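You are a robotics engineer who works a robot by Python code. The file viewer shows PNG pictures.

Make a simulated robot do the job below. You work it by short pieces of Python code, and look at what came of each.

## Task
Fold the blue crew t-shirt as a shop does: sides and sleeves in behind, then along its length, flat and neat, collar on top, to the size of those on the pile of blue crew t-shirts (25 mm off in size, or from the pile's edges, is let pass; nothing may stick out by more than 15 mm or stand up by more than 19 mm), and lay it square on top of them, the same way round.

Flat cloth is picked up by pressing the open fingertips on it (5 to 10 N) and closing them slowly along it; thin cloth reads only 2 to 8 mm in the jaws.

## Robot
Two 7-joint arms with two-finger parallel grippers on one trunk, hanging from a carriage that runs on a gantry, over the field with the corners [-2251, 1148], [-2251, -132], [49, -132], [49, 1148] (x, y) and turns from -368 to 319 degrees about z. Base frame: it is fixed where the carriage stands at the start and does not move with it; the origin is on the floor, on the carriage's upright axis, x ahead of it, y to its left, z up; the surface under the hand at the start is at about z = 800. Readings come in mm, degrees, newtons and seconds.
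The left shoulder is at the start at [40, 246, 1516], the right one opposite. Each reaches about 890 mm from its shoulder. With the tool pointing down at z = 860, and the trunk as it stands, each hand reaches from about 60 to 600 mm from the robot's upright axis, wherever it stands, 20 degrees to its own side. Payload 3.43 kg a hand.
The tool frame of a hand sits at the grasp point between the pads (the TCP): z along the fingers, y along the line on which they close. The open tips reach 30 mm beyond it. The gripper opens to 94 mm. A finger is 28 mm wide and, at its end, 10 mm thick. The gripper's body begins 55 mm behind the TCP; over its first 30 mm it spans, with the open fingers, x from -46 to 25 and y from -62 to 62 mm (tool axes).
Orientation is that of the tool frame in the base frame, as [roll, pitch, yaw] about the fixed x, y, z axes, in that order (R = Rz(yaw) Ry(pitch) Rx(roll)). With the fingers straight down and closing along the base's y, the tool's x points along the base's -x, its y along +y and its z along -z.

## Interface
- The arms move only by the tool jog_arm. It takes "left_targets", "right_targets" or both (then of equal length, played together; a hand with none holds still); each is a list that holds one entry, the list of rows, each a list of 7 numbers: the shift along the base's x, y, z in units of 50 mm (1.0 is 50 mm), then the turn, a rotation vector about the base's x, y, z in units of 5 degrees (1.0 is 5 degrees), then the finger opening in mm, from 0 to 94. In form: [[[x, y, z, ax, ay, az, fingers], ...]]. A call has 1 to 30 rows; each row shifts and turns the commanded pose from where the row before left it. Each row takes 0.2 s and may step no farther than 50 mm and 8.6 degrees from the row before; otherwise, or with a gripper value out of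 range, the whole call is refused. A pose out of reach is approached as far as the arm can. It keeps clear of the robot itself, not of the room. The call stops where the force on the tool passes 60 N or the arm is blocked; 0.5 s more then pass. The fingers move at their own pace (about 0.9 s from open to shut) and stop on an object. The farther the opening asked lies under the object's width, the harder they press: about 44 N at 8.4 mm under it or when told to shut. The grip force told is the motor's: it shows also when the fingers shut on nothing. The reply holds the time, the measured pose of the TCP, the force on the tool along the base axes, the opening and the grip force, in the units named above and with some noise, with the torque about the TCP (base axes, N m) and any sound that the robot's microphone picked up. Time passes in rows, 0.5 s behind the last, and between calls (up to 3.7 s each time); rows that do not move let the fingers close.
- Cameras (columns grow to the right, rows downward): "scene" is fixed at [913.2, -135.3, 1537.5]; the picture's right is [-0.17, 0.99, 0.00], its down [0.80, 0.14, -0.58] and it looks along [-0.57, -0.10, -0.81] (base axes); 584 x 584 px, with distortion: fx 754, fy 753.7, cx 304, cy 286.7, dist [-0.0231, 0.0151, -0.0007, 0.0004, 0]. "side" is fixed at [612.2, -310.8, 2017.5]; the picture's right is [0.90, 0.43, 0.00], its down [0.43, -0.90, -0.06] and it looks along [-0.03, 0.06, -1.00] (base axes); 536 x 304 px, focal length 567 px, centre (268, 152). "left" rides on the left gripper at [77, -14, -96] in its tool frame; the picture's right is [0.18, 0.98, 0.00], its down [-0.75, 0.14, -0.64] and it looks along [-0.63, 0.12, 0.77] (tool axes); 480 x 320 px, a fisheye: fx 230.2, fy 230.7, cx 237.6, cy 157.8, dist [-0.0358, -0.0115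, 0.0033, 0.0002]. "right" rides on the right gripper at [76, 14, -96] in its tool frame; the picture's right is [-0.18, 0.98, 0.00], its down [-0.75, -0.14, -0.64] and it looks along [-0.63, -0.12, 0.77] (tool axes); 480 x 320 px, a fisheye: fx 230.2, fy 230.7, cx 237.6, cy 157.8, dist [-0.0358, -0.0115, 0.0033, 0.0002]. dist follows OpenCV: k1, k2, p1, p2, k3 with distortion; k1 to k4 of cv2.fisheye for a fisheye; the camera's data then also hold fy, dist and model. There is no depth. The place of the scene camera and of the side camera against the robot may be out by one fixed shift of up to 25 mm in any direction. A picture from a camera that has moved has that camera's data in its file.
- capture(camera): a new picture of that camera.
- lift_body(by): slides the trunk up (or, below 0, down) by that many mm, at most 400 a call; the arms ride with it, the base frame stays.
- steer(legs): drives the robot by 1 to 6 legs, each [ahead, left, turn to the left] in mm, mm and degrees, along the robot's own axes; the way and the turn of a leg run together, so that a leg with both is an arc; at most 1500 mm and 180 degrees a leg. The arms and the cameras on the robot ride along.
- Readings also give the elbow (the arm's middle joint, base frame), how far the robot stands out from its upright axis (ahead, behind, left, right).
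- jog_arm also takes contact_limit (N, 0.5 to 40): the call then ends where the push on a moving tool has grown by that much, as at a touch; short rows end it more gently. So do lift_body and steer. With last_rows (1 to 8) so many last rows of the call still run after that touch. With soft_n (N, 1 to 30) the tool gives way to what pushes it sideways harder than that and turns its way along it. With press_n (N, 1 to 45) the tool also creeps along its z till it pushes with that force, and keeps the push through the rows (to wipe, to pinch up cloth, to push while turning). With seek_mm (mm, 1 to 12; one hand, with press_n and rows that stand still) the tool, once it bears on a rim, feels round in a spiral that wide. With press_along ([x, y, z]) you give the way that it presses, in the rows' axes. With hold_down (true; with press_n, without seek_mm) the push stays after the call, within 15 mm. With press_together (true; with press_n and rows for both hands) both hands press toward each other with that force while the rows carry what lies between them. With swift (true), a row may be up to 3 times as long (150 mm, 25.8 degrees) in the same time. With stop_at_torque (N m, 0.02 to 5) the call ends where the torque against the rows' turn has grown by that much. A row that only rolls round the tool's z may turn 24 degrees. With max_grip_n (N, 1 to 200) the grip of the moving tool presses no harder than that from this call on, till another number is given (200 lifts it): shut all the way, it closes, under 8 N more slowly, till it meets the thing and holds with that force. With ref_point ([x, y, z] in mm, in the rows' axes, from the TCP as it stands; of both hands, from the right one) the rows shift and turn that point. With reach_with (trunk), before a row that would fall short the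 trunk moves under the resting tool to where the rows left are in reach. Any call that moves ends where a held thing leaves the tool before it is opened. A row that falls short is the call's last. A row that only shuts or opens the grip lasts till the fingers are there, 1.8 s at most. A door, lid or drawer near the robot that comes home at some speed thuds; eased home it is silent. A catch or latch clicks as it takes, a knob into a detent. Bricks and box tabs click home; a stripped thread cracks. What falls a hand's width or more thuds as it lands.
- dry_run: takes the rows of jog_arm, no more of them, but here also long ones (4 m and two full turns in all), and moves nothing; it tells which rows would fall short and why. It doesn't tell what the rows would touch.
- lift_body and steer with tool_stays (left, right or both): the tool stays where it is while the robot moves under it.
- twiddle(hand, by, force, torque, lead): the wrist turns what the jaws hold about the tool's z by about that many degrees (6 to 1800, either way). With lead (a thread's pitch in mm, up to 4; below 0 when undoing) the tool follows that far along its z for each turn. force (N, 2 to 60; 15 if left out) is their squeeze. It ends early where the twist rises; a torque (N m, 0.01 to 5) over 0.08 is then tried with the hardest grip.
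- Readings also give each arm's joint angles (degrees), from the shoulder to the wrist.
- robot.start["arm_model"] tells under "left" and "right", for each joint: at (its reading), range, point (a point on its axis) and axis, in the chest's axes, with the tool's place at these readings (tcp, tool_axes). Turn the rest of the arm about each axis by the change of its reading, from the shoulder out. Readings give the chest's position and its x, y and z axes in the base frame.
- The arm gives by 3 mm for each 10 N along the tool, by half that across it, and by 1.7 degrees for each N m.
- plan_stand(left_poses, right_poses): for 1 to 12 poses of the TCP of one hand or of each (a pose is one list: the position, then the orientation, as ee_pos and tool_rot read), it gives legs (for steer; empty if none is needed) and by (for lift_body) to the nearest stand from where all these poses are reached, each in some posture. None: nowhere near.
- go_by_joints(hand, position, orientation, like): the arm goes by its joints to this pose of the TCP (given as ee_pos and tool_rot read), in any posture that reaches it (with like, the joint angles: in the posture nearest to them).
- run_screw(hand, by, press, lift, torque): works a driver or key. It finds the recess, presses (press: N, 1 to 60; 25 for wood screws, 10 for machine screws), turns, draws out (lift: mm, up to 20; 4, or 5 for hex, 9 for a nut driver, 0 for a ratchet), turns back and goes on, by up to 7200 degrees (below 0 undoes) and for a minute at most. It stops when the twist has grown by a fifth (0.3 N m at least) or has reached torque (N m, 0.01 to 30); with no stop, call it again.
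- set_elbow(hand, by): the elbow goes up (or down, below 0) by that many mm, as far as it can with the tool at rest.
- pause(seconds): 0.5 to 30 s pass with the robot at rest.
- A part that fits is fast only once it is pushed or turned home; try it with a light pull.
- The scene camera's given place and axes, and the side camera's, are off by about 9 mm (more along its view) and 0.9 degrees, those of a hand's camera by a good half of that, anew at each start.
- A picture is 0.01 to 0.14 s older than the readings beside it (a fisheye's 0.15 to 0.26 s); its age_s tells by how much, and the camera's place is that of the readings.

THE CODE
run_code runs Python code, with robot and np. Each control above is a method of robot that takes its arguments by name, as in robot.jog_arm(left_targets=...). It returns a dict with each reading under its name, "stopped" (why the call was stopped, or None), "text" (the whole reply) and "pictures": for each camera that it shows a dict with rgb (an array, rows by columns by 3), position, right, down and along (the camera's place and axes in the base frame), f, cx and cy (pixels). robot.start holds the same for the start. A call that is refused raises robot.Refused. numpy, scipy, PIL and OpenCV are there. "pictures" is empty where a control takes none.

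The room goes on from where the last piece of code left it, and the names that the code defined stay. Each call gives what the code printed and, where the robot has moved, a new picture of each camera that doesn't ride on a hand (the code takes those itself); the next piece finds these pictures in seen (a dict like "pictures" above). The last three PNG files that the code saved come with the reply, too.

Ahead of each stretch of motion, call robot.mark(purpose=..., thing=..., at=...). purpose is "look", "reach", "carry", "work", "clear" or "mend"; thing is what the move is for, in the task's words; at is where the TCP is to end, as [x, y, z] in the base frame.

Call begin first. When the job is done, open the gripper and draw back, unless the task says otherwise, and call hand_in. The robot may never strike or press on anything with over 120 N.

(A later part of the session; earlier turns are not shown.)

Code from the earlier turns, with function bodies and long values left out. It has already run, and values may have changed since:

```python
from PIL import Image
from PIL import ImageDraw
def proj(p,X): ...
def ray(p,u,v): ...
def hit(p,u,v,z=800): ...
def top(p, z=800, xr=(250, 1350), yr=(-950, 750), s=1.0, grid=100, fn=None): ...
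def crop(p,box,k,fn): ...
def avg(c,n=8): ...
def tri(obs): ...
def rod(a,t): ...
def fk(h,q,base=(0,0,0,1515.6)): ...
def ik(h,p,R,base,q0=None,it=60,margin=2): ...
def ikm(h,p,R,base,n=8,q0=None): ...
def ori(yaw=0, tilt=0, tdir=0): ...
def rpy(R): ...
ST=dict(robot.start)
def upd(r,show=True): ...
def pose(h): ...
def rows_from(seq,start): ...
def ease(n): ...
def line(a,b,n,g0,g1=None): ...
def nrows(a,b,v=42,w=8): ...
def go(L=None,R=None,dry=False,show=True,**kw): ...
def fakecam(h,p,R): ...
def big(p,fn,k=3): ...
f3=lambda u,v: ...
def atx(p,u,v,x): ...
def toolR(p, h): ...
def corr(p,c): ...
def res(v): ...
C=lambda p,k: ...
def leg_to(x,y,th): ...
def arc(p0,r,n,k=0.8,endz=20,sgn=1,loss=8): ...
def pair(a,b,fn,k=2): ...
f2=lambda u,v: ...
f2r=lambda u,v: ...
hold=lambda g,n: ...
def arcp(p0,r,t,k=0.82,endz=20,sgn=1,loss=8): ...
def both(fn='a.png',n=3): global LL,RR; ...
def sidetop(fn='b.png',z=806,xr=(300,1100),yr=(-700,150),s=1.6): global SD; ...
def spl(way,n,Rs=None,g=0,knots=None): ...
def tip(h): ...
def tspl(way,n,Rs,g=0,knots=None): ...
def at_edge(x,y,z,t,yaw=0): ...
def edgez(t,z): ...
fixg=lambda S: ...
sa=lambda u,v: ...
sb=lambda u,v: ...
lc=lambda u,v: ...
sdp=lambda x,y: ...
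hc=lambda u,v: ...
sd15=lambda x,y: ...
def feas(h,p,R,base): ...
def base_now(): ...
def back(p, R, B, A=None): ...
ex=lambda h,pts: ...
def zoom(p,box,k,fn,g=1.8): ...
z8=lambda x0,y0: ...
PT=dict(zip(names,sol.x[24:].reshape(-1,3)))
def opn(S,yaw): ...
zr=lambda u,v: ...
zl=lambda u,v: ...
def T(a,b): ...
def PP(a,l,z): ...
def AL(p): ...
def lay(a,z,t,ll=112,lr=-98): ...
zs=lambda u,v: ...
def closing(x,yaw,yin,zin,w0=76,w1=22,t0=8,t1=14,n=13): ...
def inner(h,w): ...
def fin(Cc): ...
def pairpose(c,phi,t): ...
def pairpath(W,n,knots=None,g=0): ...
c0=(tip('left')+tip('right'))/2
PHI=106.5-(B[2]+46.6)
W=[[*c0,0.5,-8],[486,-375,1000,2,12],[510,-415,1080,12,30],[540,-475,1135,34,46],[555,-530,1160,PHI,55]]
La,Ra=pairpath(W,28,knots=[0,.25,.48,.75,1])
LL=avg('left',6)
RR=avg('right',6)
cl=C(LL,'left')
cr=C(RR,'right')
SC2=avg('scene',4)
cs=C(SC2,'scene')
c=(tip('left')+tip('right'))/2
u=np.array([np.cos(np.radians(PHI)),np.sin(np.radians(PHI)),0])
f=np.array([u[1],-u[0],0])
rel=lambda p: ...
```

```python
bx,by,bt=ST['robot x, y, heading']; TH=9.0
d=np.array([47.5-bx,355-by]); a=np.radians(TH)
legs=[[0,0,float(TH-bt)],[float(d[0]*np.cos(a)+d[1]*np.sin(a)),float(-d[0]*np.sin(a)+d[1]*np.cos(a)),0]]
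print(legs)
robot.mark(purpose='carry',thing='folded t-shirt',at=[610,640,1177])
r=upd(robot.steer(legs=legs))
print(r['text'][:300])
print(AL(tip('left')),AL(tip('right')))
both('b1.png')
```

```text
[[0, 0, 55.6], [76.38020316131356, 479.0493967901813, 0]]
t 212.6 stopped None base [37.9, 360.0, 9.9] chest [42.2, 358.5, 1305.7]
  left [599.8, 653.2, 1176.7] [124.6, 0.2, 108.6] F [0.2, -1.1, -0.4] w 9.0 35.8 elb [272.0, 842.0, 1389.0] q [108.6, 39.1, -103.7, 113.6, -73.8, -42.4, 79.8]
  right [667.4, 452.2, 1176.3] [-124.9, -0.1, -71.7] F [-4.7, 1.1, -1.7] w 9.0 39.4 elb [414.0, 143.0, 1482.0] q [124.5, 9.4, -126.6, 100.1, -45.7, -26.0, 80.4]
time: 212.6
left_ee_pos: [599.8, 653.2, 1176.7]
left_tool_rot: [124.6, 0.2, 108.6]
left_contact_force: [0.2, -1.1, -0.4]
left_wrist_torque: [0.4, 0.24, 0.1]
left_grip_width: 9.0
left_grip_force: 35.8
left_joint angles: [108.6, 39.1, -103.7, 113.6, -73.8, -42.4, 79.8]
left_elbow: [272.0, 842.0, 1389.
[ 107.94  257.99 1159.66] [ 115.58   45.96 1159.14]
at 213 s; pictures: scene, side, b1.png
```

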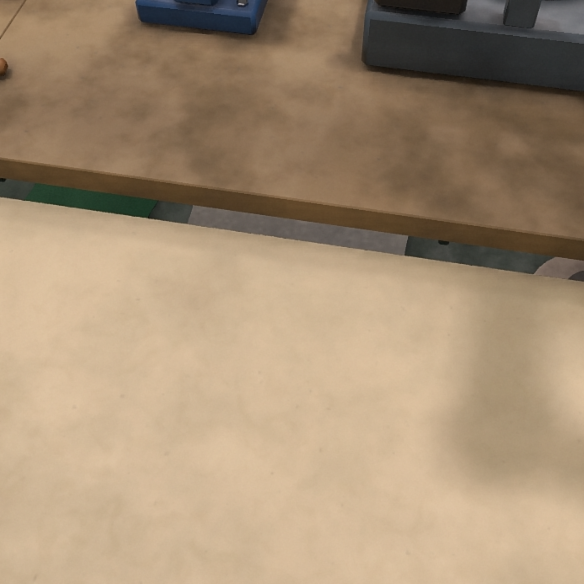

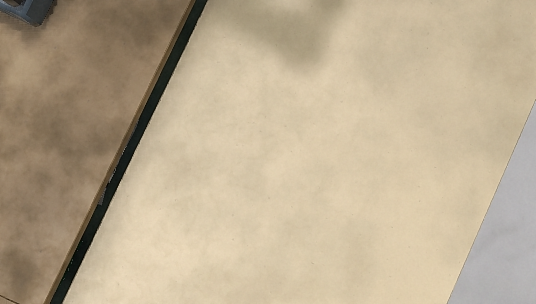

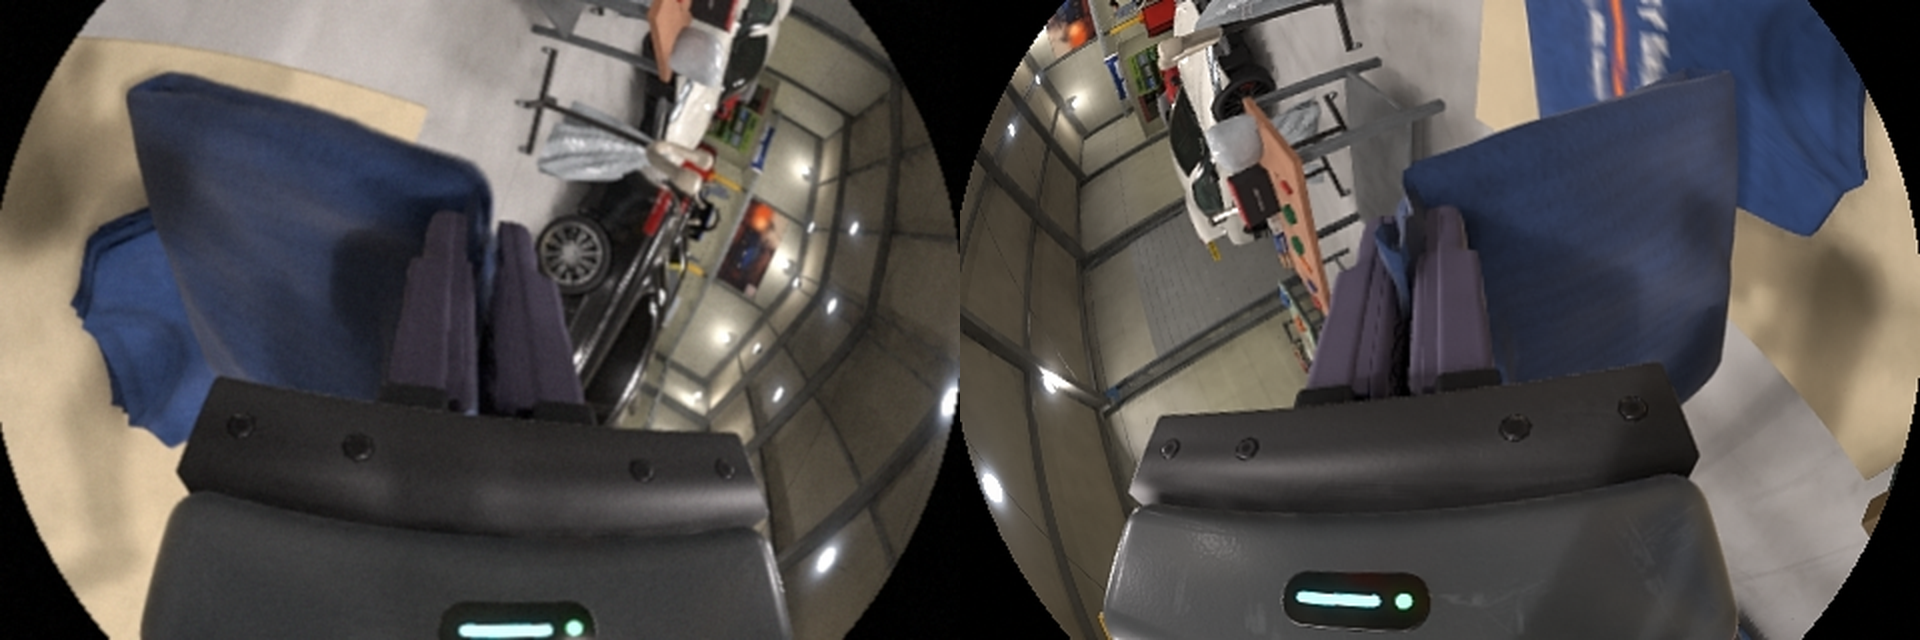

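```python
def cur():
    c=(tip('left')+tip('right'))/2; d=tip('left')-tip('right'); z=(pose('left')[1][:,2]+pose('right')[1][:,2])/2
    return [*c,np.degrees(np.arctan2(d[1],d[0])),np.degrees(np.arccos(-z[2]/np.linalg.norm(z)))]
wp=lambda a,l,z,t,phi=106.5:[*PP(a,l,z),phi,t]
print(np.round(cur(),1))
La,Ra=pairpath([cur(),wp(250,62,1158,64),wp(340,12,1150,72),wp(360,7,1140,74)],20,knots=[0,.4,.75,1])
r=go(La,Ra,dry=True)
Lb,Rb=pairpath([wp(360,7,1140,74),wp(358,7,1115,73),wp(330,7,1085,71),wp(230,7,990,66),wp(100,7,885,60)],10,knots=[0,.15,.3,.6,1])
r=go(La+Lb,Ra+Rb,dry=True)
for h,Pp in (('left',La+Lb),('right',Ra+Rb)):
    q=np.array(ST[h+'_joint angles'],float)
    for i,(p,R,g) in enumerate(Pp):
        q,e,el=ik(h,p,R,base_now(),q)
        if i%4==3 or i==29: print(h,i,round(e),q.round(),el.round())
cr=C(RR,'right'); cl=C(LL,'left')
im=Image.open('b1.png').convert('RGB'); d=ImageDraw.Draw(im)
for k,p in PT.items():
    p=np.array(p,float); p=p if len(p)==3 else np.r_[p,850]
    for cam,o in ((cl,0),(cr,960)):
        u_,v_=proj(cam,p)*2; d.ellipse([u_+o-3,v_-3,u_+o+3,v_+3],outline=(255,255,0))
im.save('b2.png'); print(PT)
```

```text
[ 657.   560.5 1159.4  108.6   55.3]
every row is in reach
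every row is in reach
left 3 0 [ 105.   31. -105.   98.  -62.  -44.   68.] [ 305.  807. 1379.]
left 7 0 [ 103.   22. -108.   81.  -47.  -43.   56.] [ 338.  759. 1367.]
left 11 0 [  99.   11. -113.   60.  -34.  -40.   48.] [ 365.  699. 1345.]
left 15 0 [  95.    3. -116.   45.  -26.  -35.   43.] [ 376.  656. 1319.]
left 19 0 [  92.    0. -117.   38.  -23.  -33.   42.] [ 378.  639. 1305.]
left 23 0 [  90.    6. -118.   54.  -25.  -42.   47.] [ 373.  671. 1292.]
left 27 0 [  81.   12. -118.   80.  -31.  -62.   58.] [ 357.  710. 1238.]
left 29 0 [  77.   13. -118.   85.  -32.  -67.   60.] [ 351.  712. 1216.]
right 3 0 [ 121.   12. -132.   91.  -36.  -26.   71.] [ 426.  130. 1462.]
right 7 0 [ 116.   11. -136.   77.  -25.  -24.   62.] [ 440.  131. 1432.]
right 11 0 [ 108.    9. -140.   60.  -14.  -20.   56.] [ 453.  146. 1387.]
right 15 0 [ 101.    6. -141.   46.   -8.  -16.   54.] [ 459.  167. 1346.]
right 19 0 [  97.    4. -142.   39.   -6.  -14.   53.] [ 459.  178. 1324.]
right 23 0 [  98.    9. -143.   56.   -6.  -24.   54.] [ 462.  146. 1330.]
right 27 0 [  94.   21. -145.   86.    1.  -45.   46.] [ 461.   77. 1305.]
right 29 0 [  91.   24. -145.   92.    5.  -49.   41.] [ 458.   60. 1286.]
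{'hemN': array([448.94,  38.92, 804.97]), 'hemF': array([941.4 ,  40.38, 804.74]), 'pitN': array([ 447.95, -372.86,  802.46]), 'slN1': array([ 402.88, -355.1 ,  804.94]), 'slN2': array([ 318.69, -489.51,  803.25]), 'tabNL': array([320.44, 706.83, 799.15]), 'nRb': array([611.58, 320.11, 801.86]), 'nLb': array([570.74, 461.73, 799.15]), 'nRt': array([619.57, 317.96, 838.1 ]), 'nLt': array([566.81, 448.06, 849.24]), 'print': array([848.07, 369.49, 858.06]), 'mb': array([  39.92, -208.96,  858.11]), 'print2': array([787.73, 537.18, 859.15]), 'sRt': array([679.4 , 275.94, 845.83]), 'sRb': array([674.84, 271.53, 805.7 ]), 'sLt': array([589.94, 524.78, 854.45]), 'fLt': array([877.39, 609.46, 860.65]), 'fRt': array([956.84, 358.75, 858.66]), 'fRb': array([956.9 , 357.31, 811.41]), 'tabFL': array([1063.42,  706.22,  800.91])}
at 215 s; pictures: scene, side, b2.png
```

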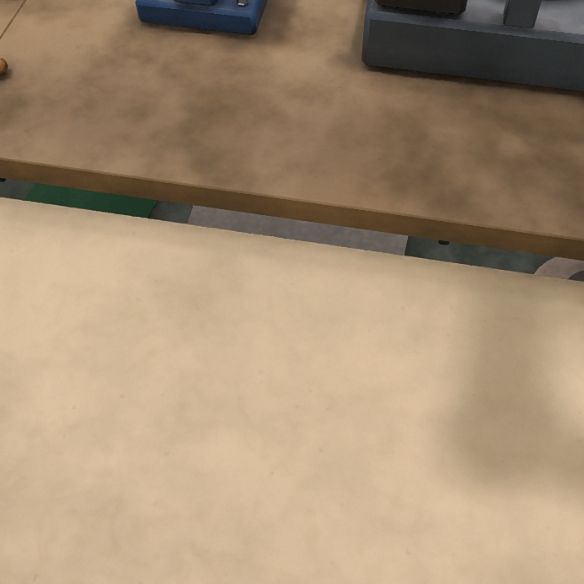

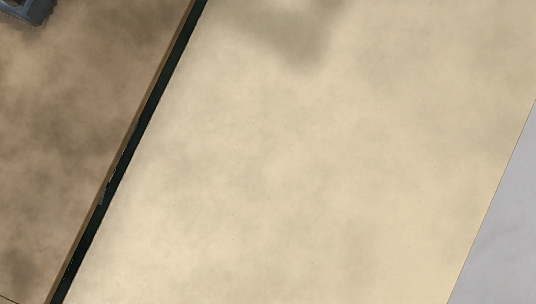

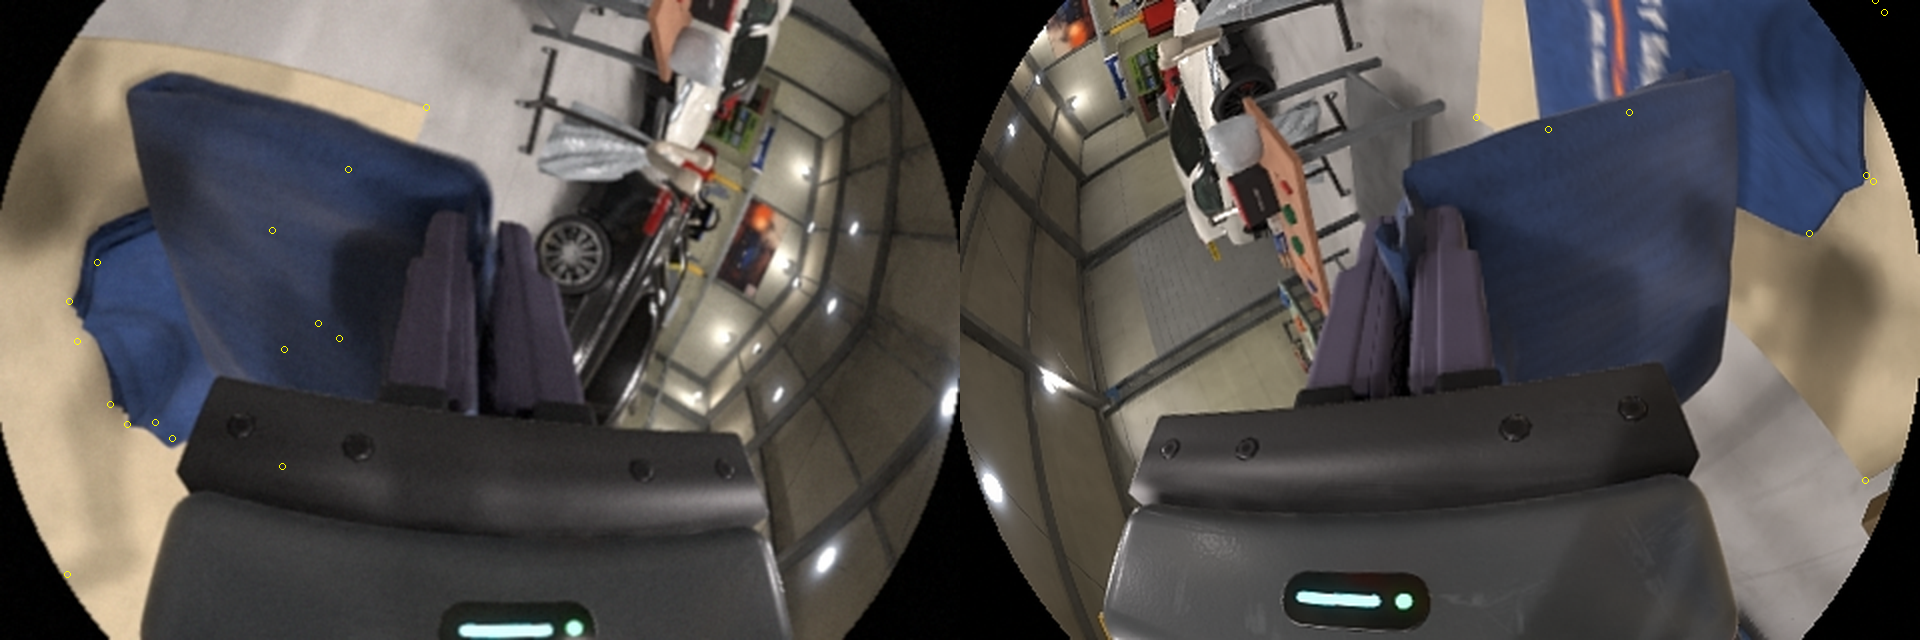

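```python
robot.mark(purpose='carry',thing='folded t-shirt',at=[float(v) for v in La[-1][0].round()])
r=go(La,Ra)
print(AL(tip('left')),AL(tip('right')))
def overlay(fn,extra=(),g=1.25):
    global cl,cr
    cr=C(RR,'right'); cl=C(LL,'left'); pair(LL,RR,fn)
    im=Image.open(fn).convert('RGB'); im=Image.fromarray(np.clip(np.array(im)*g,0,255).astype(np.uint8)); d=ImageDraw.Draw(im)
    for p,col in [(PT[k],(255,255,0)) for k in ('nRt','nLt','sRt','sLt','fLt','fRt','fRb','print','print2')]+[(p,(255,0,0)) for p in extra]:
        for cam,o in ((cl,0),(cr,960)):
            u_,v_=proj(cam,np.array(p,float))*2
            if 0<u_<960: d.ellipse([u_+o-3,v_-3,u_+o+3,v_+3],outline=col)
    im.save(fn)
LL=avg('left',8); RR=avg('right',8); overlay('b2.png',[PP(360,137,878),PP(360,-123,878)])
```

```text
t 220.5 stopped None base [37.9, 360.4, 9.9] chest [42.1, 359.3, 1305.8]
  left [878.0, 586.4, 1148.1] [106.0, 0.2, 106.5] F [0.1, 0.1, -1.1] w 9.0 36.5 elb [378.0, 642.0, 1305.0] q [92.1, 0.4, -116.4, 38.6, -23.0, -33.7, 41.1]
  right [938.8, 382.1, 1148.1] [-106.2, 0.0, -73.5] F [-5.5, 2.4, -1.7] w 9.0 38.7 elb [462.0, 159.0, 1305.0] q [92.7, 8.3, -123.2, 38.6, -8.1, -15.8, 34.8]
[ 359.87  114.05 1139.83] [ 360.11  -99.08 1139.73]
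at 221 s; pictures: scene, side, b2.png
```

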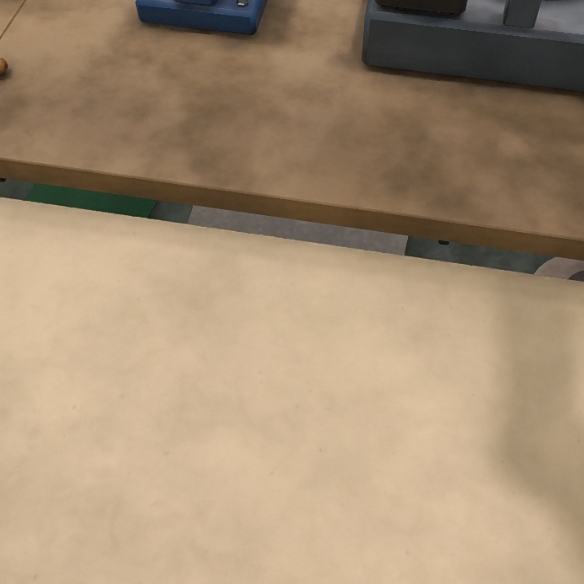

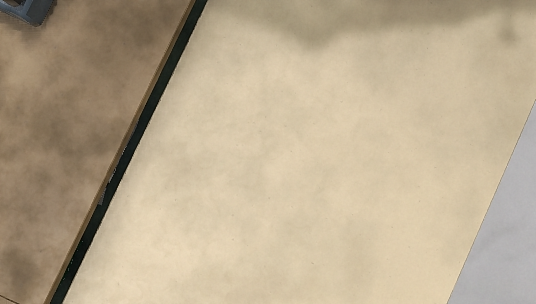

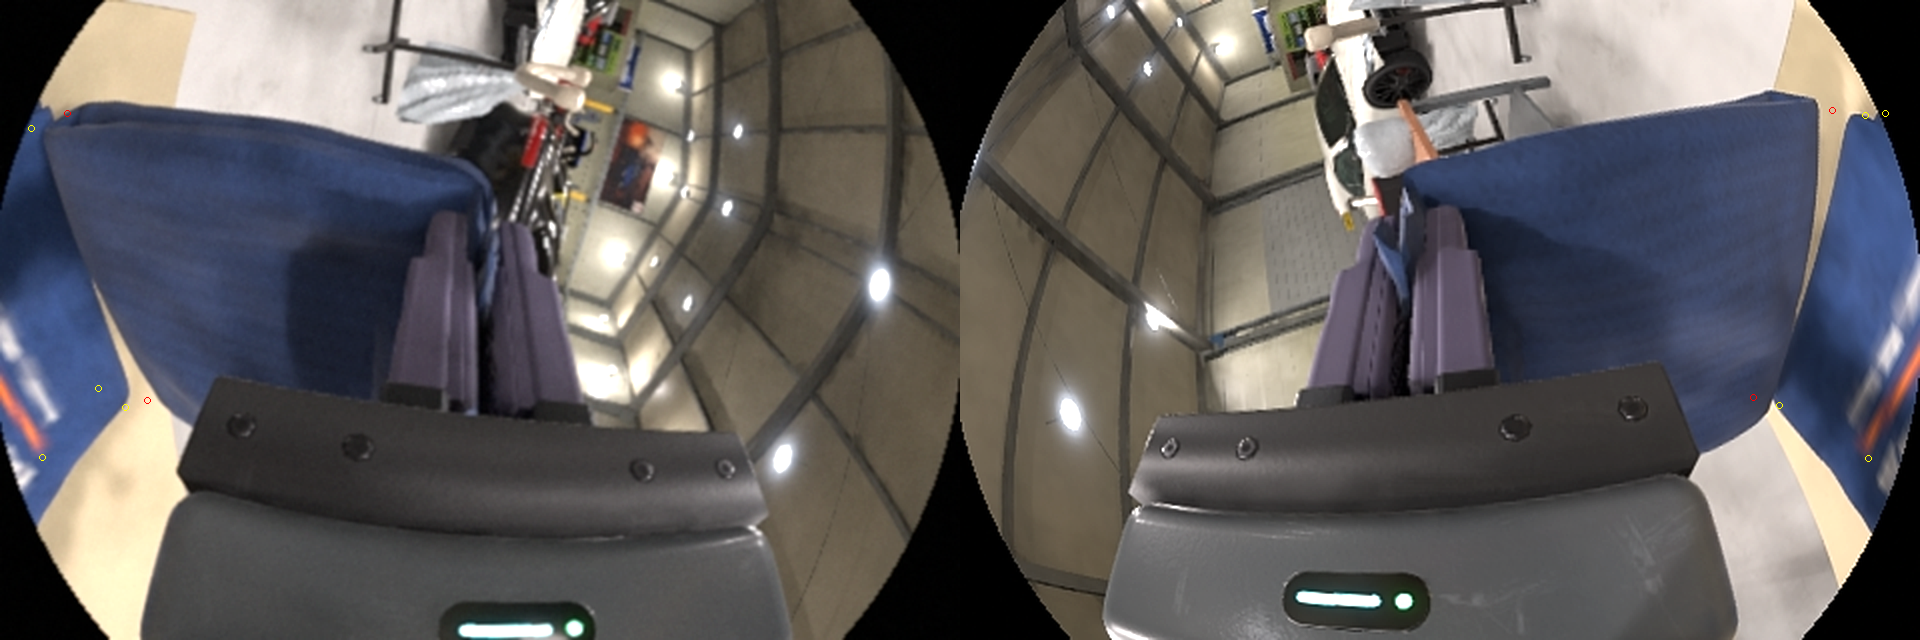

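```python
print(ST['time'],AL(tip('left')),AL(tip('right')))
LL=avg('left',8); RR=avg('right',8); overlay('b2.png')
for z in (876,884):
    print(z,'L hem',AL(hit(cl,45/2,130/2,z)).round(),'L front',AL(hit(cl,78/2,105/2,z)).round(),'R hem',AL(hit(cr,(1815-960)/2,100/2,z)).round(),'R front',AL(hit(cr,(1772-960)/2,92/2,z)).round())
    print('  bottom edge L cam',[AL(hit(cl,u/2,v/2,z)).round().tolist() for u,v in ((70,220),(100,300),(150,392),(190,425))])
    print('  bottom edge R cam',[AL(hit(cr,(u-960)/2,v/2,z)).round().tolist() for u,v in ((1818,180),(1800,300),(1770,410),(1705,452))])
print('pile far edge: L',[AL(hit(cl,u/2,v/2,855)).round().tolist() for u,v in ((42,105),(95,290),(128,390))],'R',[AL(hit(cr,(u-960)/2,v/2,855)).round().tolist() for u,v in ((1850,118),(1830,215),(1800,330),(1775,402))])
zoom(LL,(0,30,120,230),5,'zl.png',g=1.8); zoom(RR,(370,30,480,240),5,'zr.png',g=1.8)
```

```text
220.5 [ 359.87  114.05 1139.83] [ 360.11  -99.08 1139.73]
876 L hem [342. 134. 876.] L front [370. 139. 876.] R hem [ 376. -124.  876.] R front [ 414. -117.  876.]
  bottom edge L cam [[349.0, 67.0, 876.0], [355.0, -4.0, 876.0], [368.0, -120.0, 876.0], [397.0, -203.0, 876.0]]
  bottom edge R cam [[366.0, -71.0, 876.0], [354.0, 21.0, 876.0], [338.0, 133.0, 876.0], [386.0, 263.0, 876.0]]
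884 L hem [339. 135. 884.] L front [366. 141. 884.] R hem [ 372. -125.  884.] R front [ 409. -118.  884.]
  bottom edge L cam [[346.0, 70.0, 884.0], [352.0, 1.0, 884.0], [364.0, -111.0, 884.0], [392.0, -192.0, 884.0]]
  bottom edge R cam [[362.0, -74.0, 884.0], [351.0, 16.0, 884.0], [335.0, 124.0, 884.0], [381.0, 250.0, 884.0]]
pile far edge: L [[350.0, 147.0, 855.0], [363.0, -8.0, 855.0], [356.0, -117.0, 855.0]] R [[356.0, -119.0, 855.0], [359.0, -44.0, 855.0], [353.0, 60.0, 855.0], [345.0, 143.0, 855.0]]
at 223 s; pictures: b2.png, zl.png, zr.png
```

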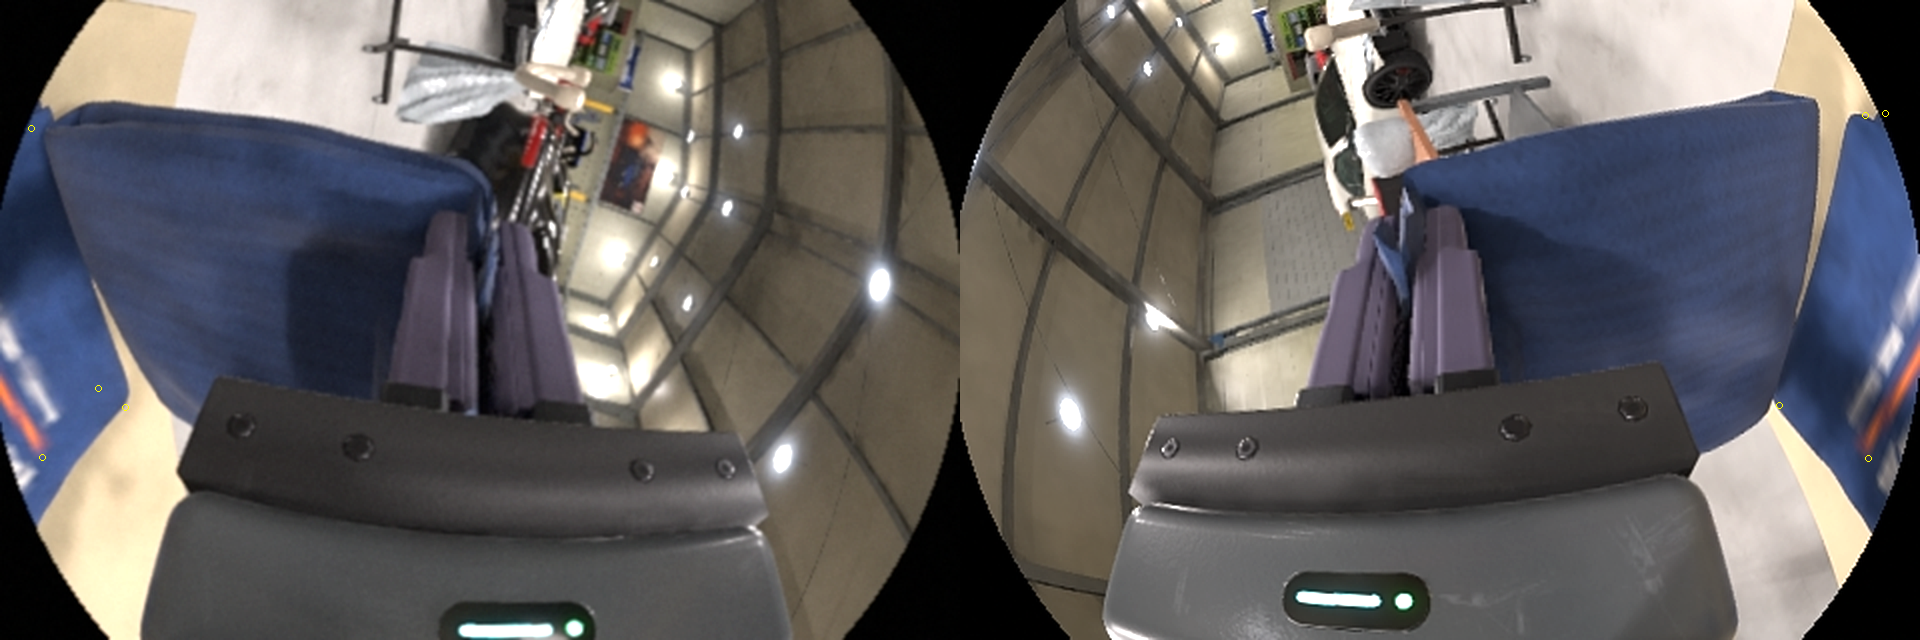

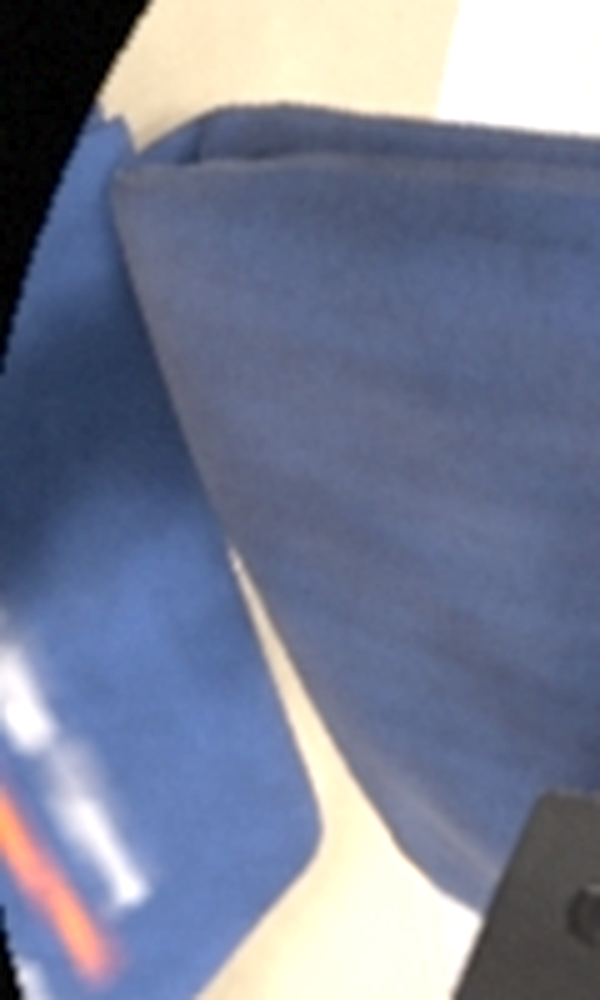

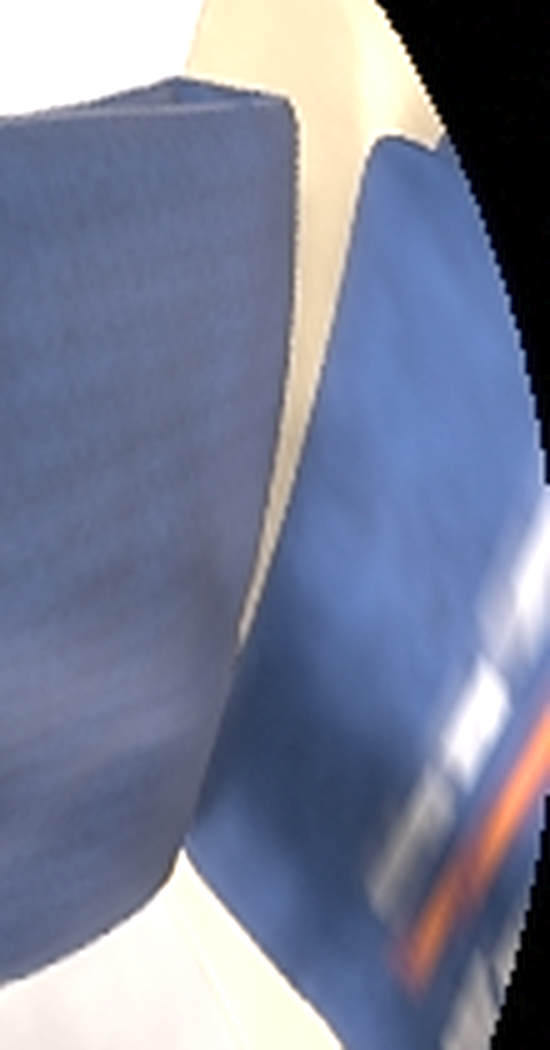

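```python
Lb,Rb=pairpath([cur(),wp(352,12,1132,73,100),wp(349,12,1118,73,99.5),wp(325,12,1102,72,101),wp(285,12,1072,70,103)],18,knots=[0,.3,.5,.73,1])
r=go(Lb,Rb,dry=True)
if 'every row' in r['text']:
    robot.mark(purpose='carry',thing='folded t-shirt onto the pile',at=[float(v) for v in Lb[-1][0].round()])
    r=go(Lb,Rb)
    print(AL(tip('left')),AL(tip('right')))
    LL=avg('left',8); RR=avg('right',8); overlay('b2.png')
    zoom(LL,(0,10,160,230),4,'zl.png',g=1.8); zoom(RR,(320,10,480,240),4,'zr.png',g=1.8)
```

```text
every row is in reach
t 227.1 stopped None base [37.9, 360.4, 9.9] chest [42.2, 359.4, 1308.1]
  left [812.3, 572.3, 1082.8] [109.8, -0.3, 102.9] F [0.4, -0.2, -0.8] w 9.0 35.8 elb [367.0, 702.0, 1307.0] q [92.4, 10.6, -118.3, 63.2, -22.4, -43.7, 44.8]
  right [859.7, 365.3, 1081.8] [-109.4, 0.1, -76.9] F [-5.3, 1.1, -2.9] w 9.0 38.7 elb [463.0, 98.0, 1318.0] q [94.9, 18.6, -125.1, 66.8, -9.9, -35.1, 38.8]
[ 292.21  117.5  1072.64] [ 278.94  -94.38 1071.84]
at 228 s; pictures: scene, side, b2.png, zl.png, zr.png
```

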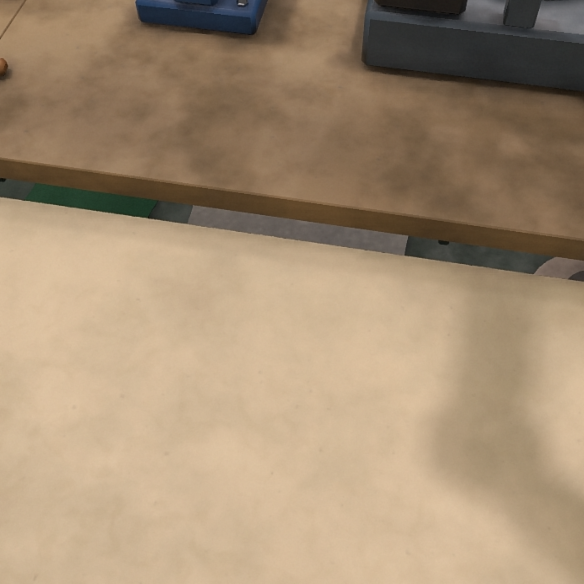

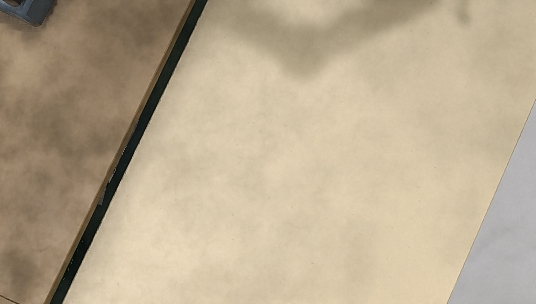

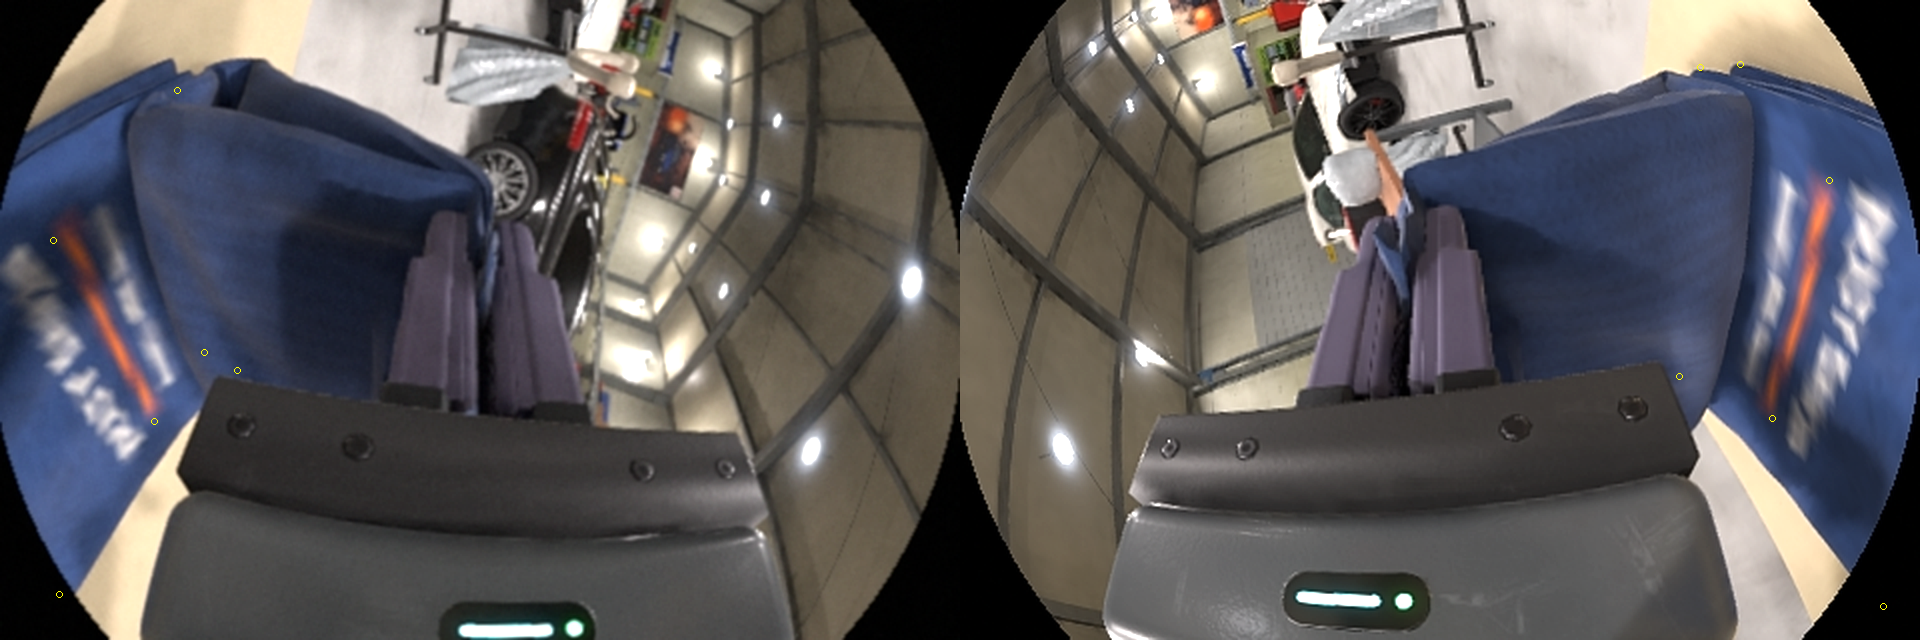

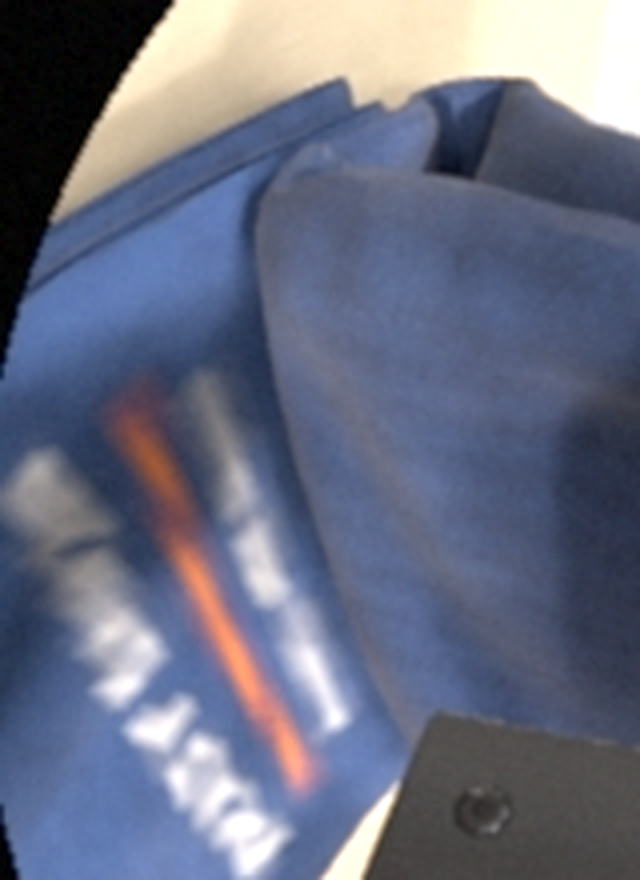

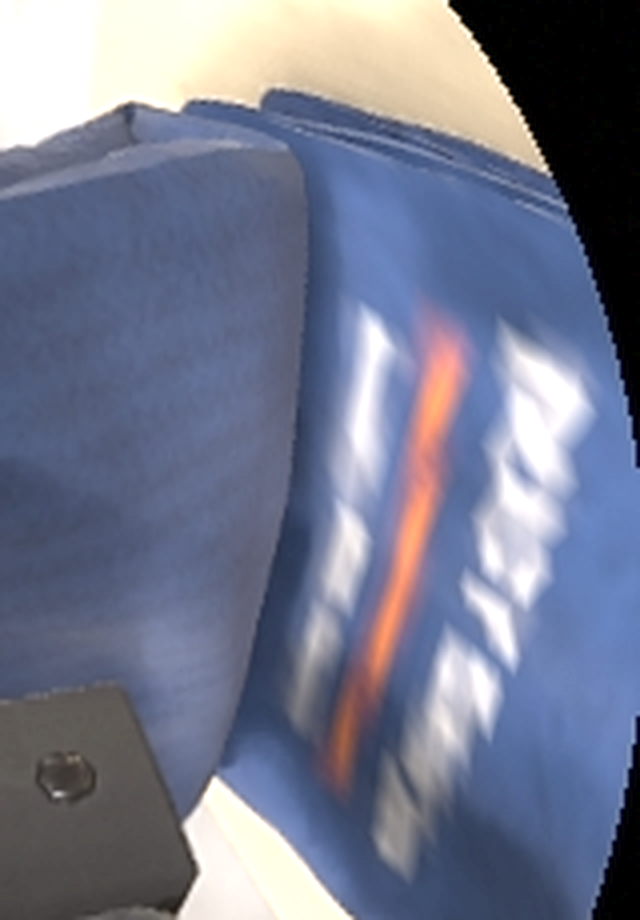

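```python
zl=lambda u,v:(u/4,10+v/4); zr=lambda u,v:(320+u/4,10+v/4)
for nm,cam,uv,z in [('pile low L',cl,zl(345,80),815),('pile top L',cl,zl(382,103),855),('loop bottom L',cl,zl(420,95),865),('loop top L',cl,zl(505,80),890),('knee L',cl,zl(268,195),875),
                    ('pile low R',cr,zr(268,90),815),('pile top R',cr,zr(188,102),855),('loop R',cr,zr(132,103),885),('knee R',cr,zr(295,152),875),
                    ('pile side L',cl,zl(40,285),855),('pile side R',cr,zr(560,218),855)]:
    print(nm,AL(hit(cam,*uv,z)).round())
for nm,a,b in [('bar L end',zl(130,400),zr(340,795)),('bar R end',zl(305,790),zr(445,310))]:
    p,e=T((cl,a),(cr,b)); print(nm,AL(p).round(),e)
print(AL(PT['print']).round(),AL(PT['print2']).round())
```

```text
pile low L [365. 148. 815.]
pile top L [353. 144. 855.]
loop bottom L [362. 144. 865.]
loop top L [377. 146. 890.]
knee L [294. 136. 875.]
pile low R [ 345. -127.  815.]
pile top R [ 352. -122.  855.]
loop R [ 350. -123.  885.]
knee R [ 293. -119.  875.]
pile side L [225. 143. 855.]
pile side R [ 212. -125.  855.]
bar L end [239.  98. 857.] 8.0
bar R end [246. -85. 853.] 4.5
[241. -85. 858.] [230.  93. 859.]
at 228 s; pictures: none, as the robot has not moved
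```

```python
Lb,Rb=pairpath([cur(),wp(225,11,1018,67,105),wp(160,10,958,63,106.5),wp(118,9,912,60,106.5)],16,knots=[0,.35,.72,1])
r=go(Lb,Rb,dry=True)
if 'every row' in r['text']:
    robot.mark(purpose='carry',thing='folded t-shirt onto the pile',at=[float(v) for v in Lb[-1][0].round()])
    r=go(Lb,Rb)
    print(AL(tip('left')),AL(tip('right')))
    LL=avg('left',8); RR=avg('right',8); overlay('b2.png')
    zoom(LL,(0,10,280,230),4,'zl.png',g=1.8); zoom(RR,(200,10,480,240),4,'zr.png',g=1.8)
```

```text
every row is in reach
t 235.5 stopped None base [37.9, 360.4, 9.9] chest [42.3, 359.4, 1306.4]
  left [648.9, 519.1, 926.4] [119.9, 0.2, 106.7] F [0.9, -0.4, 0.4] w 9.0 35.4 elb [350.0, 721.0, 1226.0] q [78.3, 14.5, -114.3, 84.7, -33.8, -65.7, 57.9]
  right [708.8, 316.5, 928.0] [-120.0, 0.0, -73.5] F [-4.4, 1.3, -1.8] w 9.0 38.4 elb [438.0, 7.0, 1246.0] q [81.6, 34.2, -123.6, 91.6, 2.1, -46.8, 22.4]
[118.26 114.66 911.45] [118.13 -96.65 913.  ]
at 236 s; pictures: scene, side, b2.png, zl.png, zr.png
```

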